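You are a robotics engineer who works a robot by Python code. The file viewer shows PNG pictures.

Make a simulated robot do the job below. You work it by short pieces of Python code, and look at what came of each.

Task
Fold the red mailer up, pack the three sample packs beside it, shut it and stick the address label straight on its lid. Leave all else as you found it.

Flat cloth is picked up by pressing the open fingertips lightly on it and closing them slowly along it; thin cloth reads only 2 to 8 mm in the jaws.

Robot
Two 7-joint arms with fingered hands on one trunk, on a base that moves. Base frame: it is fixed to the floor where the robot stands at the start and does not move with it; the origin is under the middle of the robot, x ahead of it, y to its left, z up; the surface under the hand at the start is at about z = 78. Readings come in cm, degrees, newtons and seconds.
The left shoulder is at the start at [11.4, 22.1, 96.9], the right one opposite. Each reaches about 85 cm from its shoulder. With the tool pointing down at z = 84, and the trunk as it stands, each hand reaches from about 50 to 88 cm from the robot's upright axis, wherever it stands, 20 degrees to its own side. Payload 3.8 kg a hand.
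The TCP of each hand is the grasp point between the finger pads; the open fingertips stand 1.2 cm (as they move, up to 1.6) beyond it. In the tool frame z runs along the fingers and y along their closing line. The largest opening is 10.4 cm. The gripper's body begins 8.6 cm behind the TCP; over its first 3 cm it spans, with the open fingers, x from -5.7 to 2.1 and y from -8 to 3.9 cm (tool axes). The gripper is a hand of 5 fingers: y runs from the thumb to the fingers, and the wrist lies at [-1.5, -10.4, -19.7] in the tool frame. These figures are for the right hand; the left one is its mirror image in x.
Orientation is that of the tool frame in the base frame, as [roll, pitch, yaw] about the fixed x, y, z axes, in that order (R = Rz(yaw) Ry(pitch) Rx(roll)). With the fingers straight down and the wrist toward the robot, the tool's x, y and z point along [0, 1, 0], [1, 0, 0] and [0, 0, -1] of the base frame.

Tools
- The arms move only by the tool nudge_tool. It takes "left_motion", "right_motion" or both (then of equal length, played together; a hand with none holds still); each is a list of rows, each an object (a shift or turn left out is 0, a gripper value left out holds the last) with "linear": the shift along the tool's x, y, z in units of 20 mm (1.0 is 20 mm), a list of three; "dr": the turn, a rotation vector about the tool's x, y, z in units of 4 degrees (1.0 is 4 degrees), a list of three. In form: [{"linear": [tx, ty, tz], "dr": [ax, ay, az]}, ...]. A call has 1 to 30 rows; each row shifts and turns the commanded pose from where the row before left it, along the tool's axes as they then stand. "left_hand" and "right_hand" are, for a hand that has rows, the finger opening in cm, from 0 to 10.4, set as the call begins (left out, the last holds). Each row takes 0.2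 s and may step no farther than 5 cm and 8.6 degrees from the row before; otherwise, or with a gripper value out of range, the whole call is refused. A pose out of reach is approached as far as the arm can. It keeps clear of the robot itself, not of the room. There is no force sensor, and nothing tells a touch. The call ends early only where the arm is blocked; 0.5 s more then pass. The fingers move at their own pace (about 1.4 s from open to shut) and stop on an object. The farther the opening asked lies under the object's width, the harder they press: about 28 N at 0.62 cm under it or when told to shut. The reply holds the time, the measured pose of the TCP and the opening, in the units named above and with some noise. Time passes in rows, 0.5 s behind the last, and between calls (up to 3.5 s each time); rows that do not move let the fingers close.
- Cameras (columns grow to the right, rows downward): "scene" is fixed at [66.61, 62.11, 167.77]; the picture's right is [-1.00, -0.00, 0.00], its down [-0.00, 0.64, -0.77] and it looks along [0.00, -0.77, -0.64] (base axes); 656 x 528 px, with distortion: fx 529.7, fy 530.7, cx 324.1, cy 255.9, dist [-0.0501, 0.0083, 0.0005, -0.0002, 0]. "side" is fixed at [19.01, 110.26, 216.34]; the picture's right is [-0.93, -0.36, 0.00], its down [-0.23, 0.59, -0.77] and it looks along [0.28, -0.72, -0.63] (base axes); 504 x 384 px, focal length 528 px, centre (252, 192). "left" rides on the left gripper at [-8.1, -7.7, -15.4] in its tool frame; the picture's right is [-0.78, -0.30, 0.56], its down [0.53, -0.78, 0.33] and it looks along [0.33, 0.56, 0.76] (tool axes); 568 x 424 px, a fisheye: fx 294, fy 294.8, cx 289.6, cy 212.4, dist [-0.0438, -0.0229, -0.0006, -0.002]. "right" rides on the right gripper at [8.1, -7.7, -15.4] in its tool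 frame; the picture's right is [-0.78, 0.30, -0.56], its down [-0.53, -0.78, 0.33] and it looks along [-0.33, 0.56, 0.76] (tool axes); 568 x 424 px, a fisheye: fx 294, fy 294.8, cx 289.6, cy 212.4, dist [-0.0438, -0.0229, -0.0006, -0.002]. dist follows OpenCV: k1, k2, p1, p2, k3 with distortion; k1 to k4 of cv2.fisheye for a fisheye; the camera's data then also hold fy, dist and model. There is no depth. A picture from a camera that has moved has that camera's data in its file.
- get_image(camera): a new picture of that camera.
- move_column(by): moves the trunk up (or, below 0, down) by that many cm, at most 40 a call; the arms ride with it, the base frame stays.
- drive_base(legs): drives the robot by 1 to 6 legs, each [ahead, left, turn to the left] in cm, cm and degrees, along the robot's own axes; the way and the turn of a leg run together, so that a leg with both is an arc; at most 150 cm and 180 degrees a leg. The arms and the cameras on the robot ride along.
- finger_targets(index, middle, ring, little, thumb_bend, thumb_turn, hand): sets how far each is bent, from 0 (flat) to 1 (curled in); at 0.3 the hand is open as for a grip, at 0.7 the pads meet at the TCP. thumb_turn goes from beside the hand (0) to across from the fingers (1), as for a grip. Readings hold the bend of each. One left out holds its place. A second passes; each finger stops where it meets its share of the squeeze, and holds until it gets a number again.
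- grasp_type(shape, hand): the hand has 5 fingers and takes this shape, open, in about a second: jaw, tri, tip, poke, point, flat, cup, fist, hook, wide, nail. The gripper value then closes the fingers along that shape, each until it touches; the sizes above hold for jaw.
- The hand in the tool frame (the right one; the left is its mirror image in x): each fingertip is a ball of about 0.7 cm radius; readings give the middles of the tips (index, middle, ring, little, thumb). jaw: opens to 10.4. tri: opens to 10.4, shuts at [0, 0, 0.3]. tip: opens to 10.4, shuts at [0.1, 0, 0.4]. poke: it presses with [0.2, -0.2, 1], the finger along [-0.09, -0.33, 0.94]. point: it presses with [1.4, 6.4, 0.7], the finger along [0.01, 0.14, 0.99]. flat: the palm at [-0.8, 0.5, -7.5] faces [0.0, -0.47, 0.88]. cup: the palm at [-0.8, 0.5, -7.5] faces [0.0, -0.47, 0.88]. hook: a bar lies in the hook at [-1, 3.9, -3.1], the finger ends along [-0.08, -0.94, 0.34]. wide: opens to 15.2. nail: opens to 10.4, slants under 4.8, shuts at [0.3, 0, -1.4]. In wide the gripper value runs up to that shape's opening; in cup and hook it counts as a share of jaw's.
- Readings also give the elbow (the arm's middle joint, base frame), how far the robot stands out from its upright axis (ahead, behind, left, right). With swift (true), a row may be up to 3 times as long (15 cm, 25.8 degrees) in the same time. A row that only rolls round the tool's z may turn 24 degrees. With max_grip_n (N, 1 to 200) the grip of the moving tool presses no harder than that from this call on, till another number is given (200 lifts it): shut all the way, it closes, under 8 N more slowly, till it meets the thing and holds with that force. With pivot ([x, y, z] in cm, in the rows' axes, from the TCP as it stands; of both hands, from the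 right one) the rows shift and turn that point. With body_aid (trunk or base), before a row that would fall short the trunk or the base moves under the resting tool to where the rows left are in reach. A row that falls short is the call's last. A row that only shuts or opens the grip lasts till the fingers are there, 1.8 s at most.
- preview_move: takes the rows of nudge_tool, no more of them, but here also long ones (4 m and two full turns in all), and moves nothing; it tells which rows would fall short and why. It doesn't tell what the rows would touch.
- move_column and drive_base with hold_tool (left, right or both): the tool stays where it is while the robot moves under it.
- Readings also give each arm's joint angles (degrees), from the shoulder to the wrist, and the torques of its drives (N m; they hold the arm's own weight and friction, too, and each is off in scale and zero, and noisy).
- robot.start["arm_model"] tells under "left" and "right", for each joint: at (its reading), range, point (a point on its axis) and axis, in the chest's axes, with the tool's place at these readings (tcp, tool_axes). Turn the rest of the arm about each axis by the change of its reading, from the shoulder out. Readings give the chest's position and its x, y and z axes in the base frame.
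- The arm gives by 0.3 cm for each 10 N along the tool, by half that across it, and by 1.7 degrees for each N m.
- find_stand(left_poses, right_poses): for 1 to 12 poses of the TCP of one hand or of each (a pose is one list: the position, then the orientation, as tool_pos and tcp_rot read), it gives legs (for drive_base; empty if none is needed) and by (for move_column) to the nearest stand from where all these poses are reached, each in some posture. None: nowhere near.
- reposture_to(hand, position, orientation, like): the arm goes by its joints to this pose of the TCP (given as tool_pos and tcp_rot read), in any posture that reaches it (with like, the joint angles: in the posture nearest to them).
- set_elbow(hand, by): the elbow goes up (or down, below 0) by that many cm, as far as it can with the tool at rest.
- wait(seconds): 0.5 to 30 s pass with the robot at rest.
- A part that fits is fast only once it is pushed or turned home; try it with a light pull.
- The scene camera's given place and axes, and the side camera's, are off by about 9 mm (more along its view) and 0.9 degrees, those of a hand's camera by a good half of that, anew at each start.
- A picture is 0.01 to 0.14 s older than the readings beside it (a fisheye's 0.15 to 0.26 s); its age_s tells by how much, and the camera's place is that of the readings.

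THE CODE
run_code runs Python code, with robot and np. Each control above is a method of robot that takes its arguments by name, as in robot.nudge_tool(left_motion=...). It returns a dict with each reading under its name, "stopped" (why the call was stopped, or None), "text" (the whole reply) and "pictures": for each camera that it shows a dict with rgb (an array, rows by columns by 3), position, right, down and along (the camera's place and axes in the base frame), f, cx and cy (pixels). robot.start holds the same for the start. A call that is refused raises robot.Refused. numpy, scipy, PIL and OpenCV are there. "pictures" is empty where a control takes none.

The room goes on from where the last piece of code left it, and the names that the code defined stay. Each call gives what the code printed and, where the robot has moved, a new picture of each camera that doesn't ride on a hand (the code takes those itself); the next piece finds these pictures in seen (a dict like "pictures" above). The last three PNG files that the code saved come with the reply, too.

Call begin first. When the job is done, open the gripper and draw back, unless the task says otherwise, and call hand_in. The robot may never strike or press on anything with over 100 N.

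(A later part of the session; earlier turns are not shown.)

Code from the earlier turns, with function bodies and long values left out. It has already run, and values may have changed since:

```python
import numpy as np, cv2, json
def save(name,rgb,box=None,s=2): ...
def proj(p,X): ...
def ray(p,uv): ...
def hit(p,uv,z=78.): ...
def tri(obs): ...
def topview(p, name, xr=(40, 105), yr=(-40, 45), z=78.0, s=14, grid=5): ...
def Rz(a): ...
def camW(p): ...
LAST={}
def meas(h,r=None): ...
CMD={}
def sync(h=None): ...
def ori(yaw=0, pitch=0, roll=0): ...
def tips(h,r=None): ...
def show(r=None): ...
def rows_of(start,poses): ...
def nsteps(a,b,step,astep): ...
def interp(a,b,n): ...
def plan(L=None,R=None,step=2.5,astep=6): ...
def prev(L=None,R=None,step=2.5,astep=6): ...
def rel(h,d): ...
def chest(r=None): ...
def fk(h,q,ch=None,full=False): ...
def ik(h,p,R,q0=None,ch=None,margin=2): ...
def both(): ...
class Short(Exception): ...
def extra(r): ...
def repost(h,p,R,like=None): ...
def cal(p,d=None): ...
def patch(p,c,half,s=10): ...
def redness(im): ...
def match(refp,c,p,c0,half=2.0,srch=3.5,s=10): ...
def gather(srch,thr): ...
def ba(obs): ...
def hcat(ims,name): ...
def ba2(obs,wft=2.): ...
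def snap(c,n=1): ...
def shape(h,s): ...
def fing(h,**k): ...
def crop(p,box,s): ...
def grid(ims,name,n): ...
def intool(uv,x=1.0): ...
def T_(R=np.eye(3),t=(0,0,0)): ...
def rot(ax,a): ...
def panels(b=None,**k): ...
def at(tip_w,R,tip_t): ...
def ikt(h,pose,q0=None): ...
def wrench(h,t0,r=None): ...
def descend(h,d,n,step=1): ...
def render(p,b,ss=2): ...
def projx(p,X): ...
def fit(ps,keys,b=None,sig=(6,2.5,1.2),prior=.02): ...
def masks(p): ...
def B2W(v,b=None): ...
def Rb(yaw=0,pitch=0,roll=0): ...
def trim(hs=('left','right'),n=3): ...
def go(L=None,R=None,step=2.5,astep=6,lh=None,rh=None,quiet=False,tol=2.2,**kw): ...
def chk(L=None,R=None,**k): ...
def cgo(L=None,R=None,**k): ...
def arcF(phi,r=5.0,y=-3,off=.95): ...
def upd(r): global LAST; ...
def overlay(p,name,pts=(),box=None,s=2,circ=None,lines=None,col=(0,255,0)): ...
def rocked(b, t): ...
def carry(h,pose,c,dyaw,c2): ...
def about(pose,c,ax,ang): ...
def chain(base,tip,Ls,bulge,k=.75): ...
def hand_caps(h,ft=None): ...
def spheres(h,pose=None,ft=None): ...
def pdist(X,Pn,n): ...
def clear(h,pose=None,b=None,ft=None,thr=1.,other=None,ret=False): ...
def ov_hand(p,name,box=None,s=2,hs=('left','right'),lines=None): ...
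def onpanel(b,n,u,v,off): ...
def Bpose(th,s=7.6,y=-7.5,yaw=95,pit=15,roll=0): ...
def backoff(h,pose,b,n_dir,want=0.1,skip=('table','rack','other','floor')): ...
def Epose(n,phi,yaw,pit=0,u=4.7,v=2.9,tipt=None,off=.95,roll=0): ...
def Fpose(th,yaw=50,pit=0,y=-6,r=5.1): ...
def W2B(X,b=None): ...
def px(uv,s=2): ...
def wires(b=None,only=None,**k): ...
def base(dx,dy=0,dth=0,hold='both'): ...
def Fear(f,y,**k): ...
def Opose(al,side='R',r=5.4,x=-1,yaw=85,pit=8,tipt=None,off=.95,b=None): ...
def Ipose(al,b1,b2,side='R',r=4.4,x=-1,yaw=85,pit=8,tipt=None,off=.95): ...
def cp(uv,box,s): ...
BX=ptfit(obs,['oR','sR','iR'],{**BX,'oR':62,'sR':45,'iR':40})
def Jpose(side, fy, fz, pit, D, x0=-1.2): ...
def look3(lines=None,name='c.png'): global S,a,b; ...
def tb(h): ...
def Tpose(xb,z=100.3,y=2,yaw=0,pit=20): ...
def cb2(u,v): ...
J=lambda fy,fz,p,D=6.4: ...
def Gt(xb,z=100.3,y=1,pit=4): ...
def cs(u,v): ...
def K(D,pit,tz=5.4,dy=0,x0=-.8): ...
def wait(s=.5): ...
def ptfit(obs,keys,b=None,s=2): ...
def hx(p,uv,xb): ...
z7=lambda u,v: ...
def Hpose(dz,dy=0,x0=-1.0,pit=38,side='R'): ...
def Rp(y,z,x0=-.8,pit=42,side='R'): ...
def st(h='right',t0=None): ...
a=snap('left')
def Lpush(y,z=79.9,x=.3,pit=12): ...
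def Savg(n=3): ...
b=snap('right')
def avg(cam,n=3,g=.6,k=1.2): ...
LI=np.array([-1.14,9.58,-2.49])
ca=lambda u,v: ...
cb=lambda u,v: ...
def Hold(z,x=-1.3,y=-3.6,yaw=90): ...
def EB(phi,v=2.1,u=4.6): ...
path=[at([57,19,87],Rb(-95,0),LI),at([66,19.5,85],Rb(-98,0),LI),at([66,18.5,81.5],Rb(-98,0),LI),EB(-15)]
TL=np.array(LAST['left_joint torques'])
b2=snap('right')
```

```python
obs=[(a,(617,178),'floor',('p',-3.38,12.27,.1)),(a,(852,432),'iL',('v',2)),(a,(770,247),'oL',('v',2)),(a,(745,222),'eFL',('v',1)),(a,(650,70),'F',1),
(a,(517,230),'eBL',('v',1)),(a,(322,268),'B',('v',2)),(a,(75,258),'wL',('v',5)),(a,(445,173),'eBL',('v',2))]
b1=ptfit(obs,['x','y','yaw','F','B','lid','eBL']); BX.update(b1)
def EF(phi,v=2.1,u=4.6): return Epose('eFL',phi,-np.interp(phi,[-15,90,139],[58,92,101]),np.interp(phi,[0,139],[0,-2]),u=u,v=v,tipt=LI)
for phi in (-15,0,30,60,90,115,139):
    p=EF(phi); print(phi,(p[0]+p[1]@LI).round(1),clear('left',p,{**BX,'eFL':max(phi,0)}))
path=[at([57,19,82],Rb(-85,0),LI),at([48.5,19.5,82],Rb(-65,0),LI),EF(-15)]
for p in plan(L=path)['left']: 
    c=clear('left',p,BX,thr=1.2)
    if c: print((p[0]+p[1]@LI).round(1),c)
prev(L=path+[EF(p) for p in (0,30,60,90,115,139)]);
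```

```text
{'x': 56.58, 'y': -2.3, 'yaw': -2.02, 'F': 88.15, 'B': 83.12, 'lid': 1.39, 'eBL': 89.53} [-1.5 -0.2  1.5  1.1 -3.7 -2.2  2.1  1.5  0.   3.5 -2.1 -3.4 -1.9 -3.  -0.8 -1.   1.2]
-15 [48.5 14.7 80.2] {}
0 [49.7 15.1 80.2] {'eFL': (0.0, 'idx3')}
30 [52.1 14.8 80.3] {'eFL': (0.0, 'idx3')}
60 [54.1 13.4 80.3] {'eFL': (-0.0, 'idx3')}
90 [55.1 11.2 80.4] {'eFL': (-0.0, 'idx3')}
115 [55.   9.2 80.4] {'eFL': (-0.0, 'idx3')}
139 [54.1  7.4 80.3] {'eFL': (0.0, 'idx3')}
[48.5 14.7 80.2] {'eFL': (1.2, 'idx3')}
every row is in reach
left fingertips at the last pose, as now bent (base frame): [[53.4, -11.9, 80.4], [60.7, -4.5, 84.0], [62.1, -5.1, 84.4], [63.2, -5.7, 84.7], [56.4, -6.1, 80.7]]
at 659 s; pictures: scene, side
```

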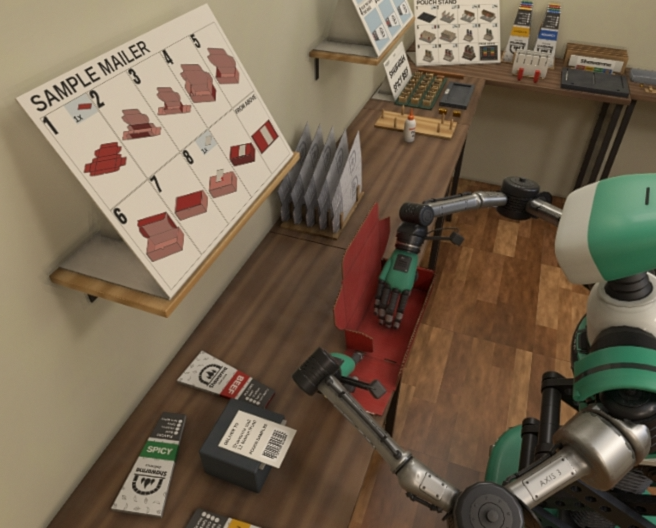

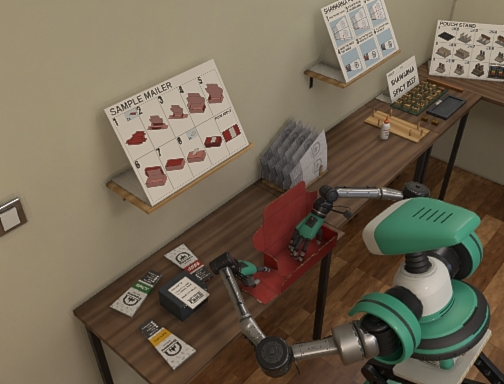

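```python
go(R=rel('right',[0,0,-.3]),quiet=True); st('right')
go(L=path,step=1.5); TL=np.array(LAST['left_joint torques'])
go(L=[EF(p) for p in (-8,0,15,30,45,60)],step=.7,quiet=True)
a1=snap('left')
go(L=[EF(p) for p in (75,90,105,120,130,139)],step=.7,quiet=True)
b2=snap('right'); 
go(L=[EF(p) for p in (120,100,80,70)]+[at(B2W([-1,19,82.5]),Rb(-88,0),LI)],step=1.2)
look3(wires(BX,eFL=88)); overlay(b2,'b.png',lines=wires(BX,eFL=139))
```

```text
[-1.16 -2.99 77.7 ] err [0.05 0.16 1.49] F [ 3.3 -0.8 21. ] tipz [78.98 78.97 79.35 81.32 78.9 ]
left [44.85 23.61 77.56]  err [ 0.15  0.05 -0.11] ang 0.4 gap 5.06 q [72.9, 95.5, -51.6, 132.5, 108.2, -53.5, -27.5]
right [55.36 -5.1  79.17]  err [0.04 0.14 1.47] ang 1.9 gap 9.53 q [100.3, 44.3, -73.1, 100.0, 105.3, -68.2, -37.3]
left [57.44 26.3  80.16]  err [ 0.04 -0.    0.15] ang 0.1 gap 5.08 q [88.0, 60.0, -53.6, 87.6, 111.3, -89.1, -63.5]
right [55.42 -5.15 79.23]  err [0.1  0.1  1.53] ang 2.0 gap 9.49 q [100.2, 44.3, -73.1, 99.9, 105.5, -68.1, -37.7]
at 676 s; pictures: scene, side, a.png, c.png, b.png
```

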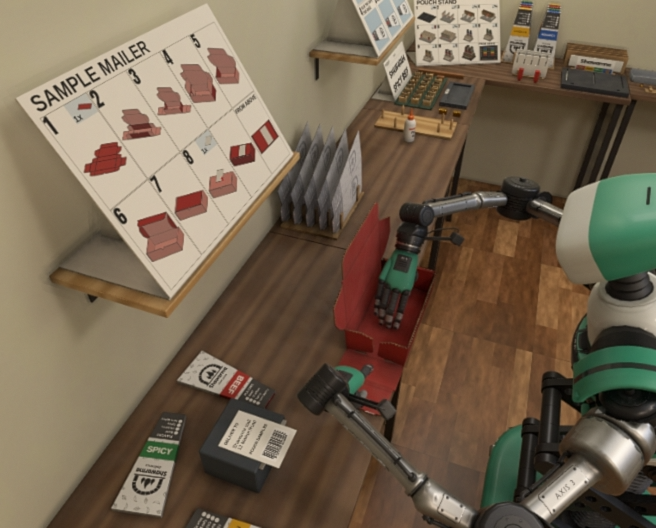

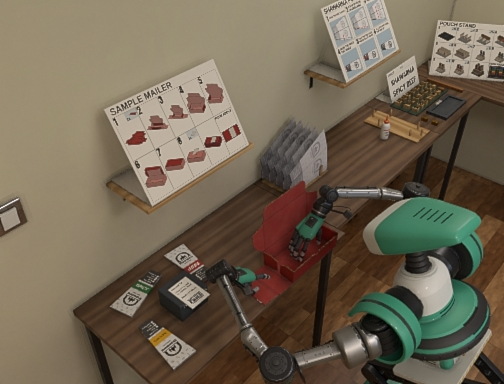

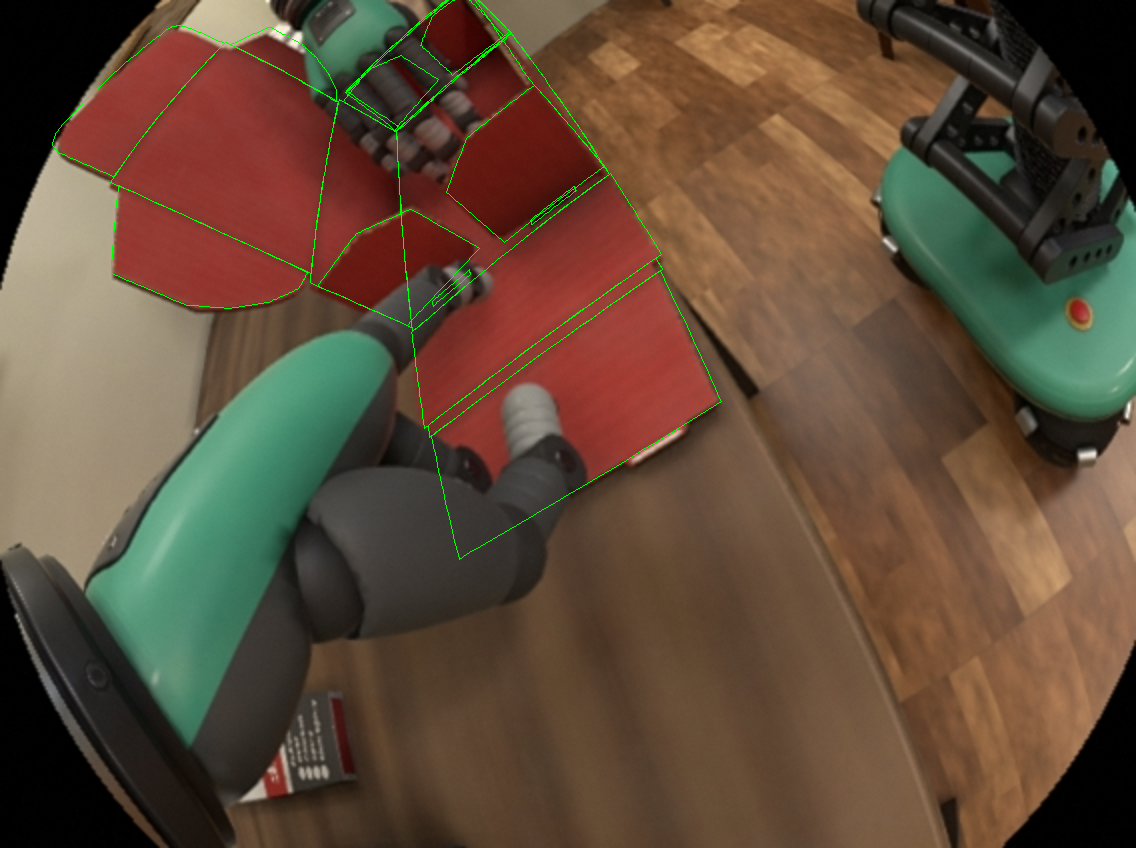

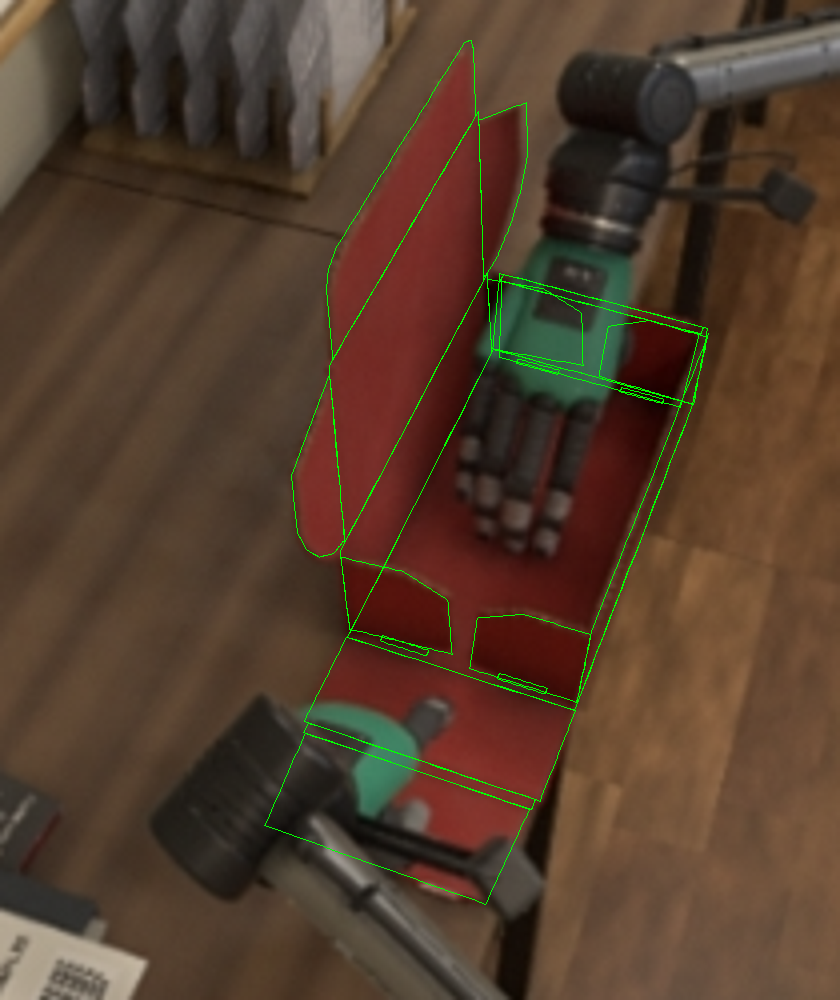

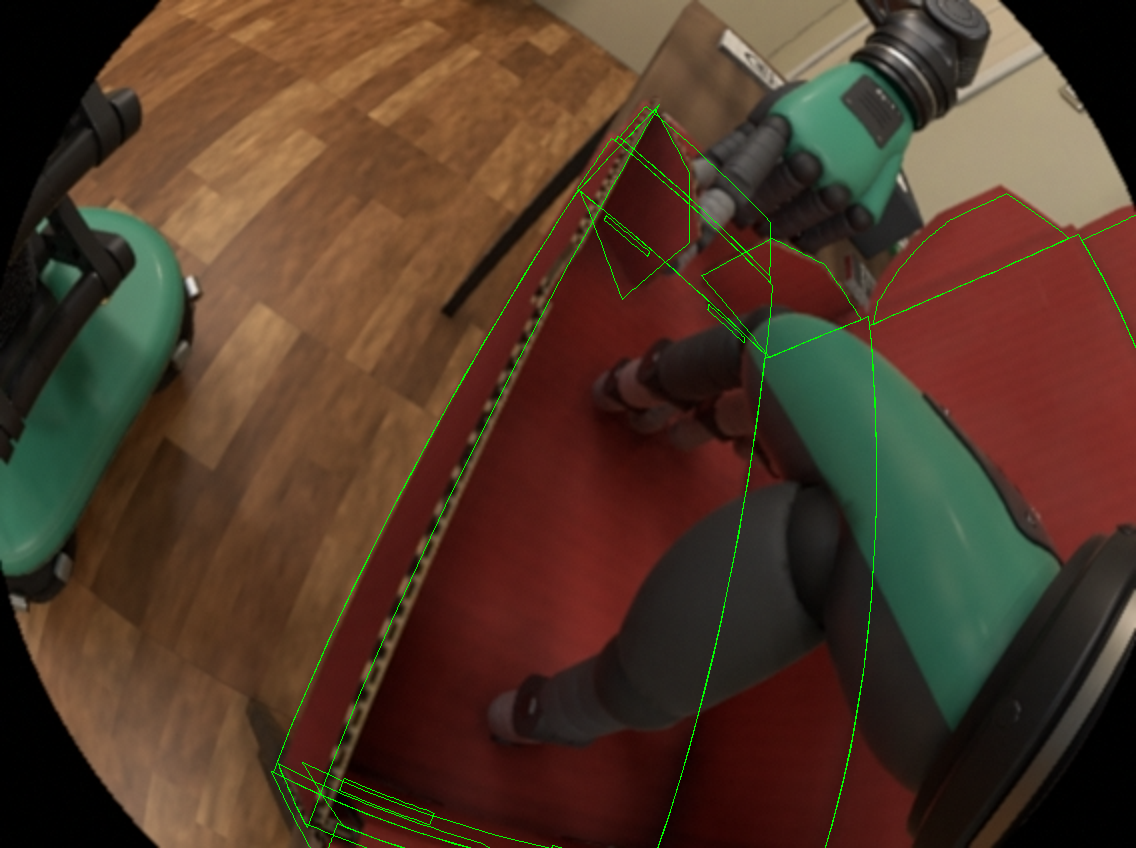

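```python
BX.update(eFL=88)
go(R=(CMD['right'][0]*[1,1,0]+[0,0,80.4],CMD['right'][1]),quiet=True)
path=[at(B2W([4,20,82]),Rb(-93,0),LI),at(B2W([8.8,19,81.2]),Rb(-97,0),LI),at(B2W([8.8,11,80.0]),Rb(-97,0),LI)]
for p in plan(L=path)['left']: 
    c=clear('left',p,BX,thr=1.0)
    if c: print((p[0]+p[1]@LI).round(1),c)
go(L=path,step=1.5)
go(L=at(B2W([7.55-1.5,11,80.0]),Rb(-96,0),LI),step=.4)
go(L=at(B2W([8,14,80.5]),Rb(-96,0),LI),step=1)
look3(wires(BX))
```

```text
left [68.26 17.72 77.61]  err [-0.13  0.05  0.1 ] ang 0.3 gap 5.07 q [100.3, 27.8, -60.5, 46.9, 103.1, -94.7, -79.7]
right [55.24 -5.17 80.4 ]  err [-0.08  0.07  0.  ] ang 0.2 gap 9.81 q [101.9, 43.4, -72.3, 99.5, 106.0, -71.3, -36.3]
left [65.52 18.08 77.49]  err [ 0.04  0.27 -0.02] ang 0.2 gap 5.07 q [95.7, 35.5, -58.7, 62.1, 104.0, -92.4, -72.5]
right [55.24 -5.17 80.38]  err [-0.08  0.07 -0.02] ang 0.2 gap 9.81 q [101.9, 43.4, -72.4, 99.5, 106.0, -71.3, -36.3]
left [67.53 20.94 78.07]  err [0.   0.2  0.06] ang 0.3 gap 5.07 q [98.9, 32.6, -58.4, 50.8, 103.1, -96.2, -79.2]
right [55.25 -5.17 80.38]  err [-0.07  0.08 -0.02] ang 0.2 gap 9.81 q [101.9, 43.4, -72.4, 99.5, 106.0, -71.3, -36.3]
at 687 s; pictures: scene, side, a.png, b.png, c.png
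```

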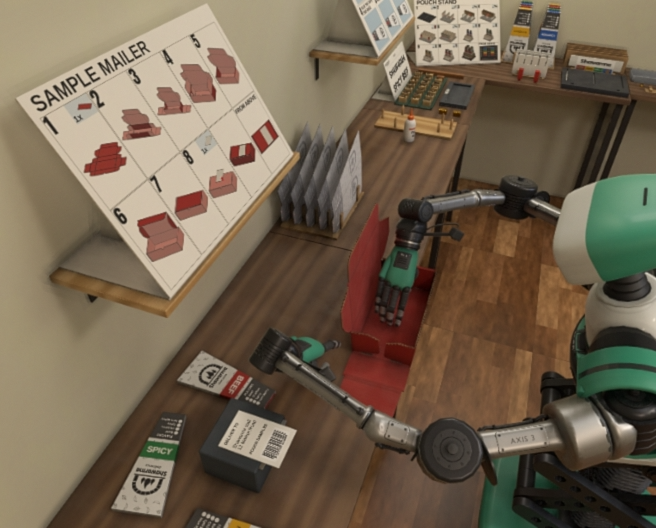

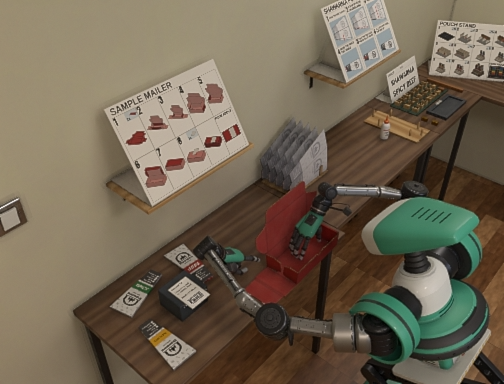

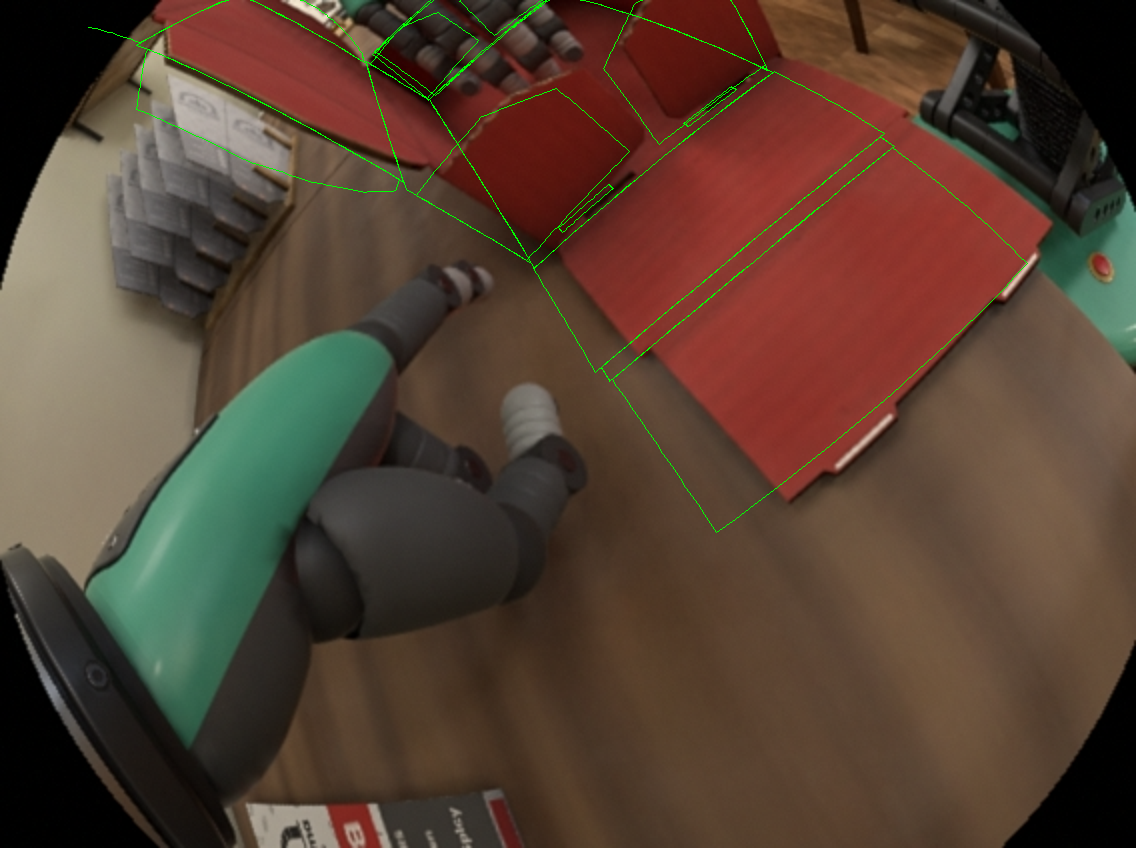

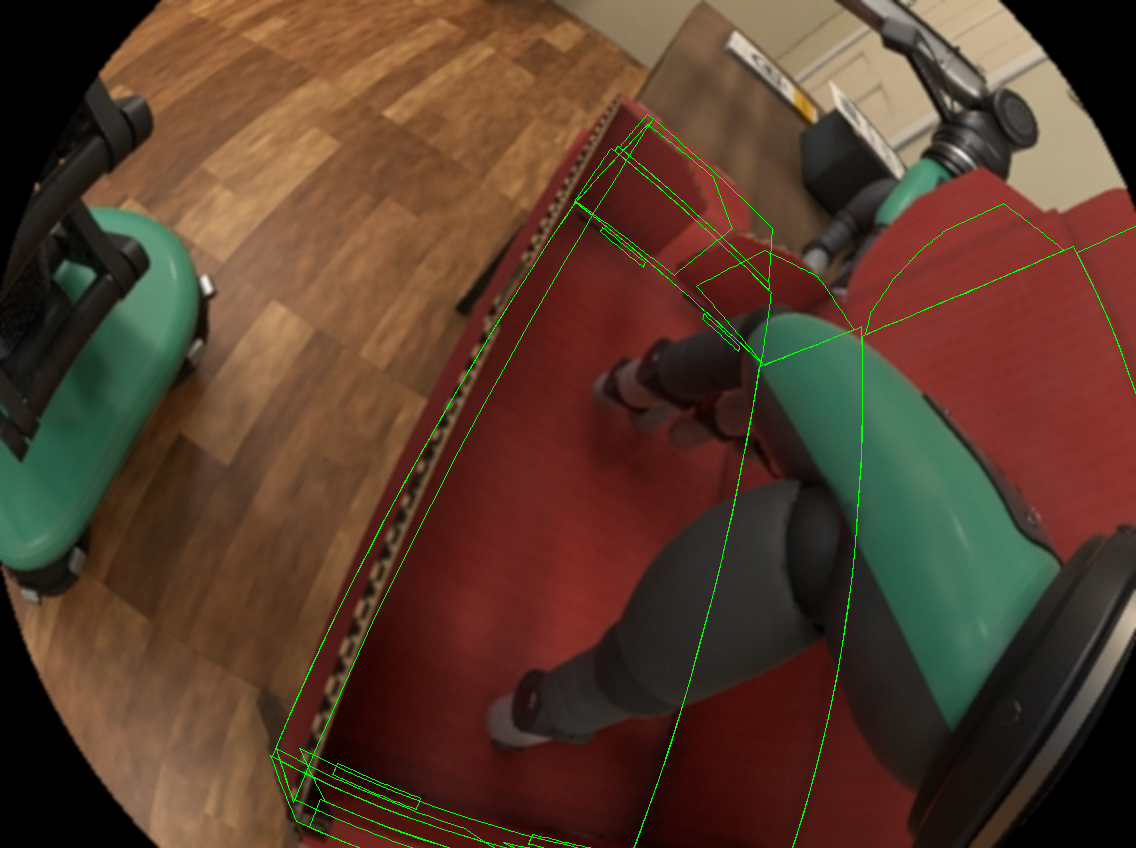

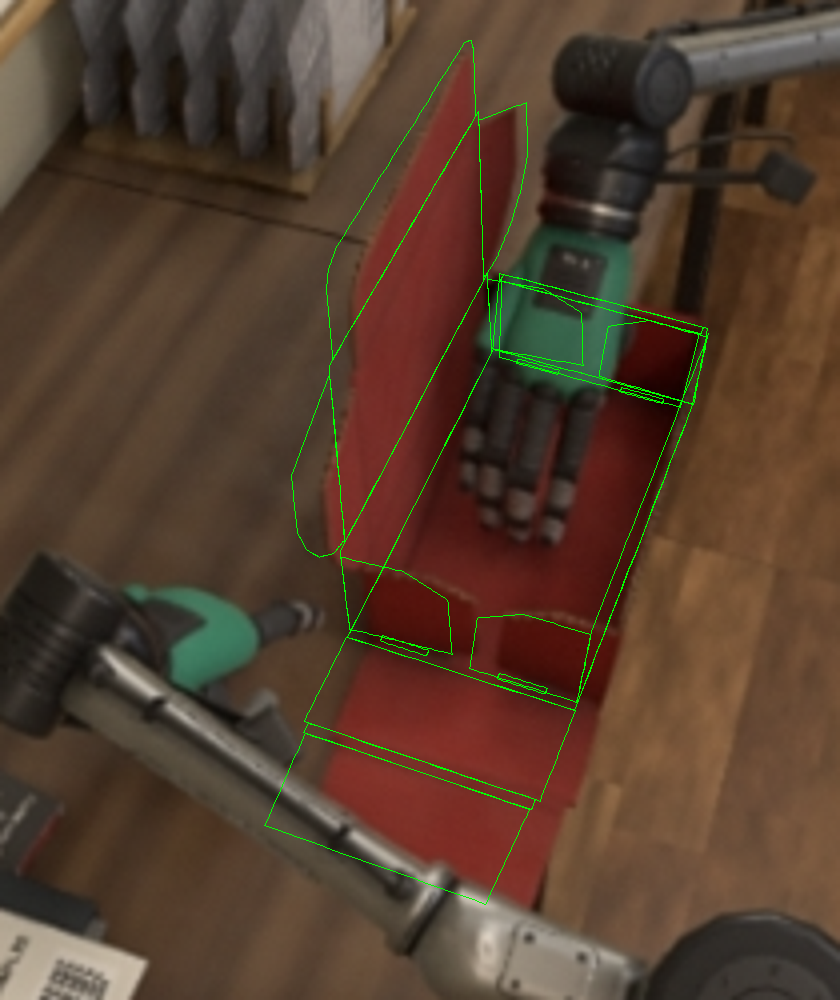

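```python
obs=[(a,(790,500),'iL',('v',1)),(a,(1050,222),'iL',('v',2)),(a,(912,115),'oL',('v',2)),(a,(648,353),'oL',('v',1)),(a,(563,252),'oL',('v',0)),(a,(785,58),'oL',('v',3)),
(b,(300,828),'oR',('v',1)),(b,(620,96),'F',('v',1)),(b,(400,490),'F',1),(b,(982,168),'wL',('v',5)),(a,(430,165),'B',('v',2)),(a,(648,133),'eBL',('v',1)),(a,(668,120),'eFL',('v',1))]
b1=ptfit(obs,['x','y','yaw','F','B','lid','eBL','eFL']); BX.update(b1)
print(B2W([-6.5,18.25,78]),B2W([-5.9,26,78]))
go(R=Hold(80.2),quiet=True); T0=np.array(LAST['right_joint torques'])
go(R=Hold(77.7),step=.5); st('right')
def OL(al,r=5.3,x=-1,yaw=-85,pit=8,off=.95): return Opose(al,'L',r,x,yaw,pit,LI,off)
seq=[(0,5.3,-5.6,-25,0,1.9),(0,5.3,-5.6,-25,0,.95),(10,5.3,-5.6,-25,0,.95),(20,5.3,-5.4,-30,0,.95),(32,5.3,-5.0,-40,3,.95),(45,5.3,-4.2,-55,6,.95),(58,5.3,-2.5,-75,8,.95),(70,5.3,-1,-85,8,.95),(91,5.3,-1,-85,8,.95)]
for al,r,x,yw,pt,off in seq:
    p=OL(al,r,x,yw,pt,off); print(al,(p[0]+p[1]@LI).round(1),clear('left',p,{**BX,'oL':al},thr=.6))
```

```text
{'x': 56.0, 'y': -2.08, 'yaw': 1.09, 'F': 84.49, 'B': 83.58, 'lid': 3.78, 'eBL': 95.13, 'eFL': 94.73} [-1.   0.8  2.4  1.6 -2.  -2.6 -3.4 -1.2 -0.3  1.1  3.4 -0.8  0.3  0.9 -0.1  0.6  0.6  0.3 -0.2  2.7  1.8  0.6 -1.4  2.  -2.9]
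[49.15 16.04 78.  ] [49.61 23.8  78.  ]
left [67.4  20.91 78.07]  err [-0.14  0.17  0.06] ang 0.2 gap 5.07 q [98.7, 32.4, -58.5, 50.4, 102.9, -96.1, -79.6]
right [54.7  -5.53 79.18]  err [-0.07  0.17  1.48] ang 1.8 gap 10.15 q [100.0, 45.3, -73.1, 100.8, 106.8, -68.7, -39.6]
[-1.3 -3.6 77.7] err [-0.07  0.17  1.48] F [ 0.  -0.3 21.3] tipz [78.96 79.06 79.32 81.29 78.89]
0 [50.1 16.  76.2] {'oL': (-0.9, 'idx2'), 'sL': (-0.4, 'idx2'), 'iL': (0.3, 'idx2'), 'table': (0.3, 'idx3')}
0 [50.1 16.  77.2] {'oL': (-0.8, 'idx3'), 'sL': (-0.1, 'idx3'), 'iL': (0.5, 'idx3'), 'table': (0.3, 'idx3')}
10 [50.1 16.  78.1] {'oL': (-0.8, 'idx3'), 'sL': (-0.4, 'idx3'), 'iL': (0.2, 'idx3'), 'table': (0.3, 'idx3')}
20 [50.3 16.  79. ] {'oL': (-0.7, 'idx3'), 'sL': (-0.7, 'idx3'), 'iL': (-0.2, 'idx2'), 'table': (0.6, 'idx3')}
32 [50.7 15.7 80.1] {'oL': (-0.6, 'idx3'), 'sL': (-0.9, 'idx2'), 'iL': (-0.9, 'idx2')}
45 [51.5 15.1 81.2] {'oL': (-0.1, 'idx3'), 'sL': (-0.4, 'idx2'), 'iL': (-0.5, 'idx2')}
58 [53.2 14.3 82.1] {'oL': (0.1, 'idx3'), 'sL': (0.2, 'idx3'), 'iL': (0.2, 'idx2')}
70 [54.7 13.5 82.8] {'oL': (0.1, 'idx3'), 'sL': (0.4, 'idx3')}
91 [54.7 11.6 83.4] {'oL': (0.1, 'idx3'), 'sL': (0.5, 'idx3')}
at 689 s; pictures: scene, side
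```

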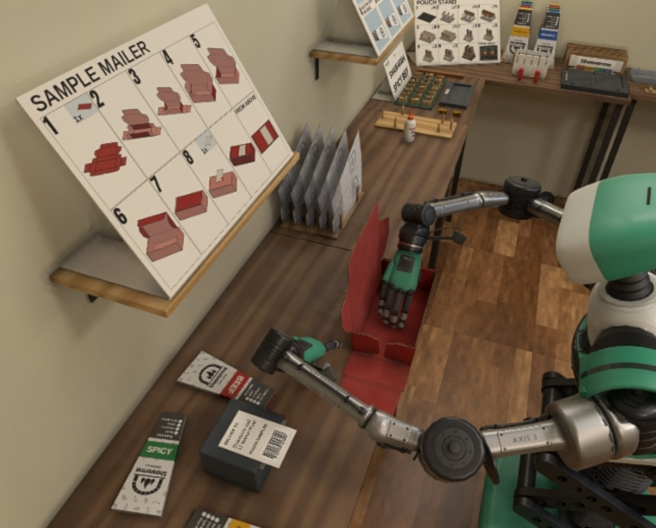

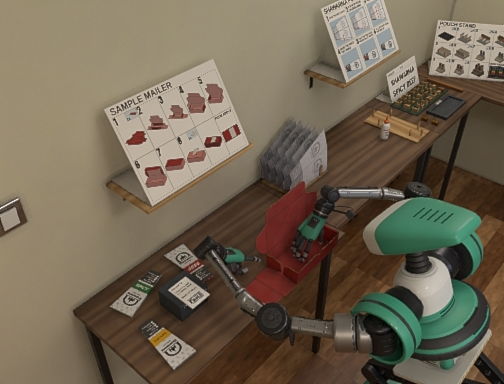

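```python
seq=[(0,5.3,-5.8,-40,8,1.9),(0,5.3,-5.8,-40,8,.95),(10,5.3,-5.8,-40,8,.95),(20,5.3,-5.6,-40,8,.95),(32,5.3,-5.2,-45,6,.95),(45,5.3,-4.2,-58,6,.95),(58,5.3,-2.5,-75,8,.95),(70,5.3,-1,-85,8,.95),(91,5.3,-1,-85,8,.95)]
for al,r,x,yw,pt,off in seq:
    p=OL(al,r,x,yw,pt,off); print(al,(p[0]+p[1]@LI).round(1),clear('left',p,{**BX,'oL':al},thr=.6))
path=[at([64.5,18.5,82.5],Rb(-92,0),LI),at([55,18.5,83],Rb(-75,0),LI),at([47.5,17.5,82],Rb(-42,5),LI),at([47.5,17.5,76.4],Rb(-40,8),LI)]
for p in plan(L=path)['left']: 
    c=clear('left',p,BX,thr=1.0)
    if c: print((p[0]+p[1]@LI).round(1),c)
prev(L=path+[OL(*s) for s in seq]);
```

```text
0 [49.9 16.  76.2] {'oL': (-0.6, 'idx2'), 'sL': (-0.4, 'idx2'), 'iL': (0.1, 'idx2'), 'table': (0.5, 'idx3')}
0 [49.9 16.  77.2] {'oL': (-0.7, 'idx3'), 'sL': (-0.4, 'idx3'), 'iL': (0.2, 'idx3'), 'table': (0.5, 'idx3')}
10 [49.9 16.  78.1] {'oL': (-0.7, 'idx3'), 'sL': (-0.5, 'idx3'), 'iL': (-0.0, 'idx2'), 'table': (0.5, 'idx3')}
20 [50.1 16.  79. ] {'oL': (-0.8, 'idx3'), 'sL': (-0.8, 'idx3'), 'iL': (-0.4, 'idx2')}
32 [50.5 15.7 80.1] {'oL': (-0.5, 'idx3'), 'sL': (-0.9, 'idx2'), 'iL': (-1.0, 'idx2')}
45 [51.5 15.1 81.2] {'oL': (-0.1, 'idx3'), 'sL': (-0.3, 'idx2'), 'iL': (-0.4, 'idx2')}
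58 [53.2 14.3 82.1] {'oL': (0.1, 'idx3'), 'sL': (0.2, 'idx3'), 'iL': (0.2, 'idx2')}
70 [54.7 13.5 82.8] {'oL': (0.1, 'idx3'), 'sL': (0.4, 'idx3')}
91 [54.7 11.6 83.4] {'oL': (0.1, 'idx3'), 'sL': (0.5, 'idx3')}
[64.5 18.5 82.5] {'label': (2.3, 'th1')}
[62.6 18.4 82.6] {'label': (2.4, 'th1')}
[47.5 17.5 78.3] {'oL': (0.8, 'idx3'), 'sL': (1.0, 'idx3')}
left hand would fall short: row 8, 9, 10, 11, 12 (row 8: joint 4 at its end (1 is at the shoulder); short by 1.0 cm and 2.0 degrees; another posture of the arm reaches the last pose; with body_aid the robot looks for a place from which the rows are in reach)
left fingertips at the last pose, as now bent (base frame): [[55.5, -8.2, 83.5], [60.1, 1.6, 85.2], [61.7, 1.6, 85.6], [62.9, 1.4, 85.9], [56.4, -1.8, 82.7]]
at 689 s; pictures: scene, side
```

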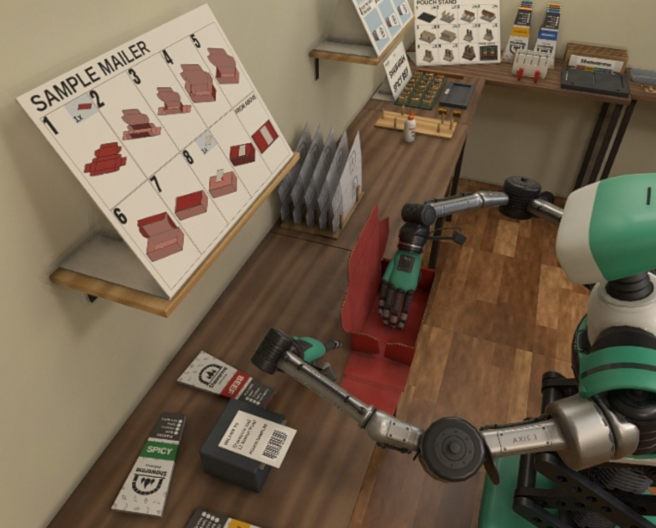

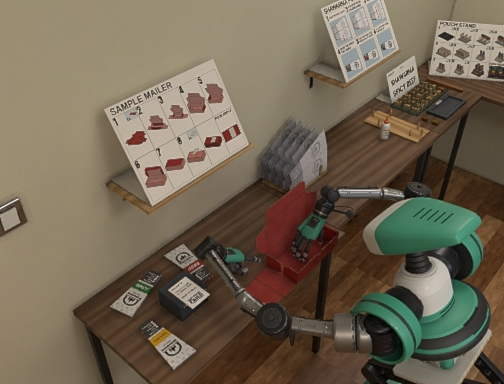

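```python
go(L=path[:2],step=2,quiet=True)
go(R=Hold(80.3),quiet=True); base(-5,0)
go(R=Hold(80.2),quiet=True); T0=np.array(LAST['right_joint torques'])
go(R=Hold(77.7),step=.5,quiet=True); st('right')
r=prev(L=path[2:]+[OL(*s) for s in seq])
if 'every row' in r['text']:
    go(L=path[2:],step=1.5); TL=np.array(LAST['left_joint torques'])
    look3(wires(BX))
```

```text
chest [ 3.77  0.04 98.37] [-3.77, 1.31, -20.6]
[-1.3 -3.6 77.7] err [-0.12  0.15  1.43] F [ 3.1 -0.5 19.2] tipz [78.94 79.   79.31 81.28 78.81]
every row is in reach
left fingertips at the last pose, as now bent (base frame): [[55.2, -8.3, 83.7], [59.9, 1.5, 85.4], [61.5, 1.5, 85.7], [62.7, 1.3, 86.0], [56.2, -1.9, 82.8]]
left [41.07 24.19 72.79]  err [-0.03  0.06  0.19] ang 0.4 gap 5.03 q [66.2, 102.3, -61.2, 138.1, 84.3, -27.7, 0.2]
right [54.78 -5.88 79.21]  err [ 0.01 -0.17  1.51] ang 2.0 gap 10.15 q [99.8, 38.2, -71.0, 86.6, 107.0, -72.9, -46.8]
at 701 s; pictures: scene, side, a.png, b.png, c.png
```

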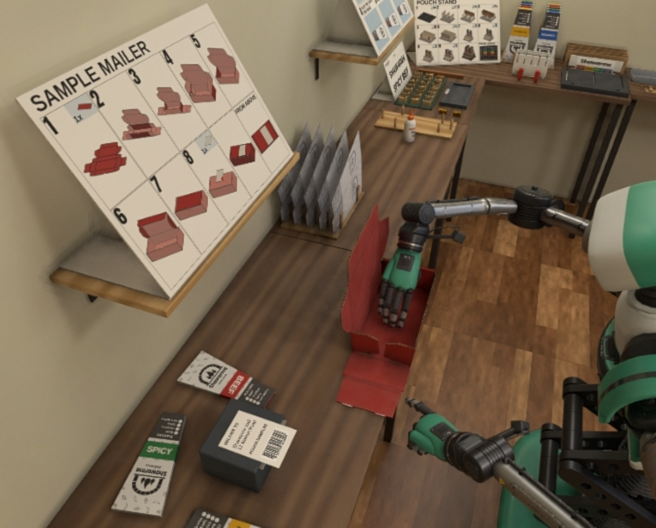

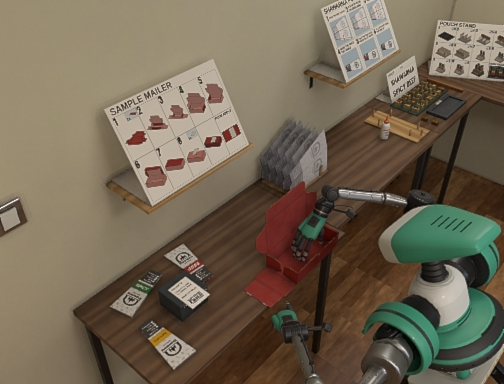

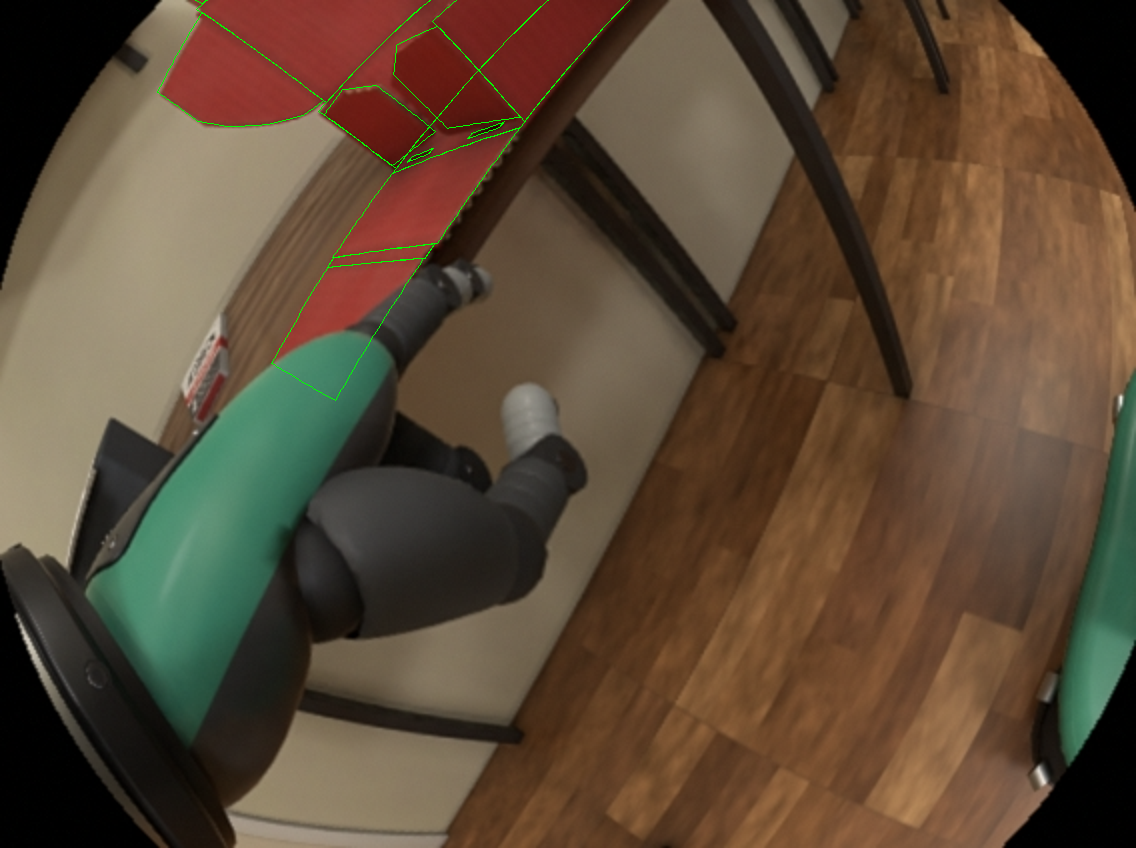

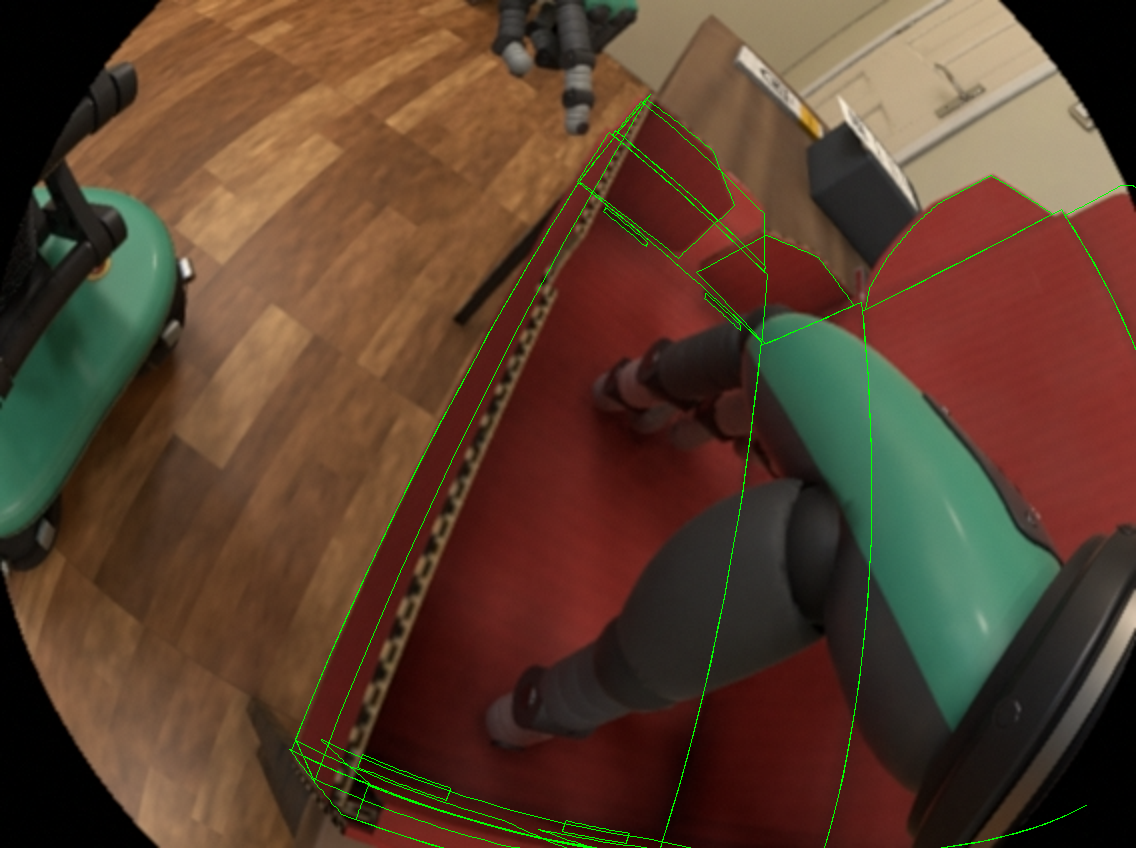

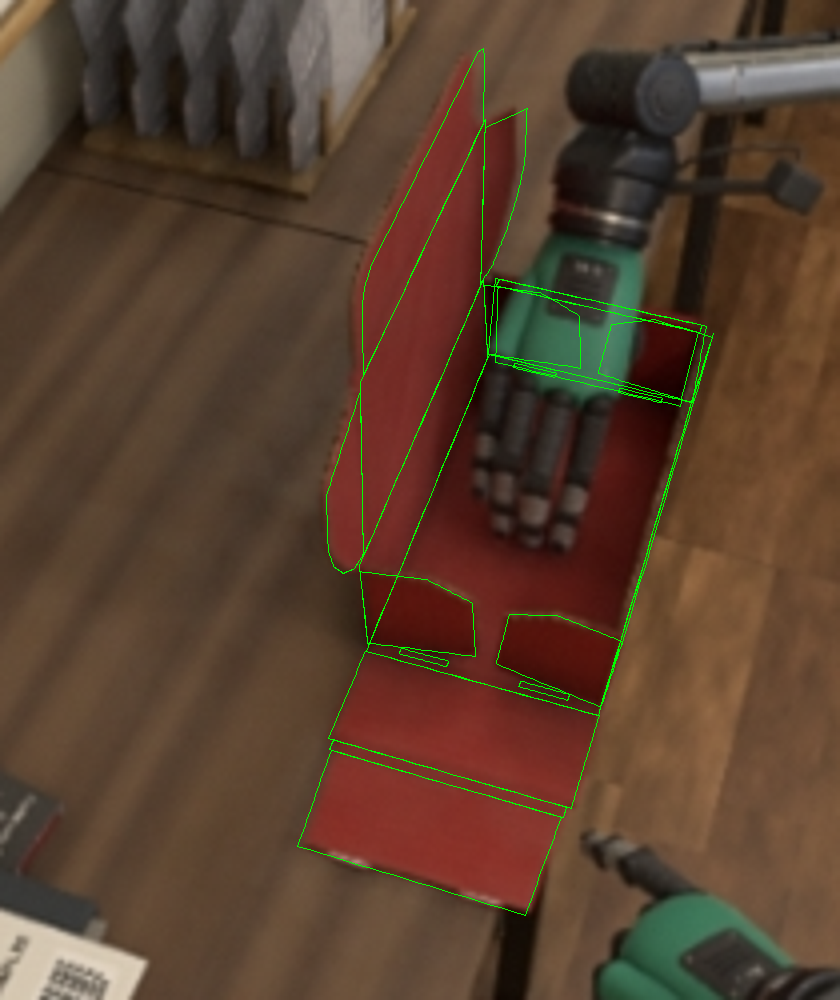

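```python
BX.update(F=87,eBL=93,eFL=92,lid=2.5)
go(L=[OL(*s) for s in seq[:3]],step=.6); print(wrench('left',TL))
go(L=[OL(*s) for s in seq[3:6]],step=.6); print(wrench('left',TL))
look3(wires(BX,oL=45))
```

```text
left [43.49 22.87 74.37]  err [0.03 0.2  0.05] ang 0.2 gap 5.24 q [67.7, 95.8, -56.9, 135.6, 82.3, -34.8, 4.3]
right [54.86 -5.91 79.22]  err [ 0.1  -0.21  1.52] ang 1.8 gap 9.39 q [99.8, 38.1, -71.0, 86.5, 106.9, -73.1, -46.9]
[-2.69  1.56 -1.86]
left [47.4  23.63 77.87]  err [0.03 0.13 0.14] ang 0.4 gap 5.44 q [72.3, 83.3, -50.1, 118.9, 106.0, -53.4, -28.9]
right [54.8  -5.85 79.2 ]  err [ 0.03 -0.15  1.5 ] ang 1.8 gap 9.48 q [99.9, 38.1, -71.1, 86.5, 106.9, -73.0, -46.7]
[-2.76  4.   -5.  ]
at 706 s; pictures: scene, side, a.png, b.png, c.png
```

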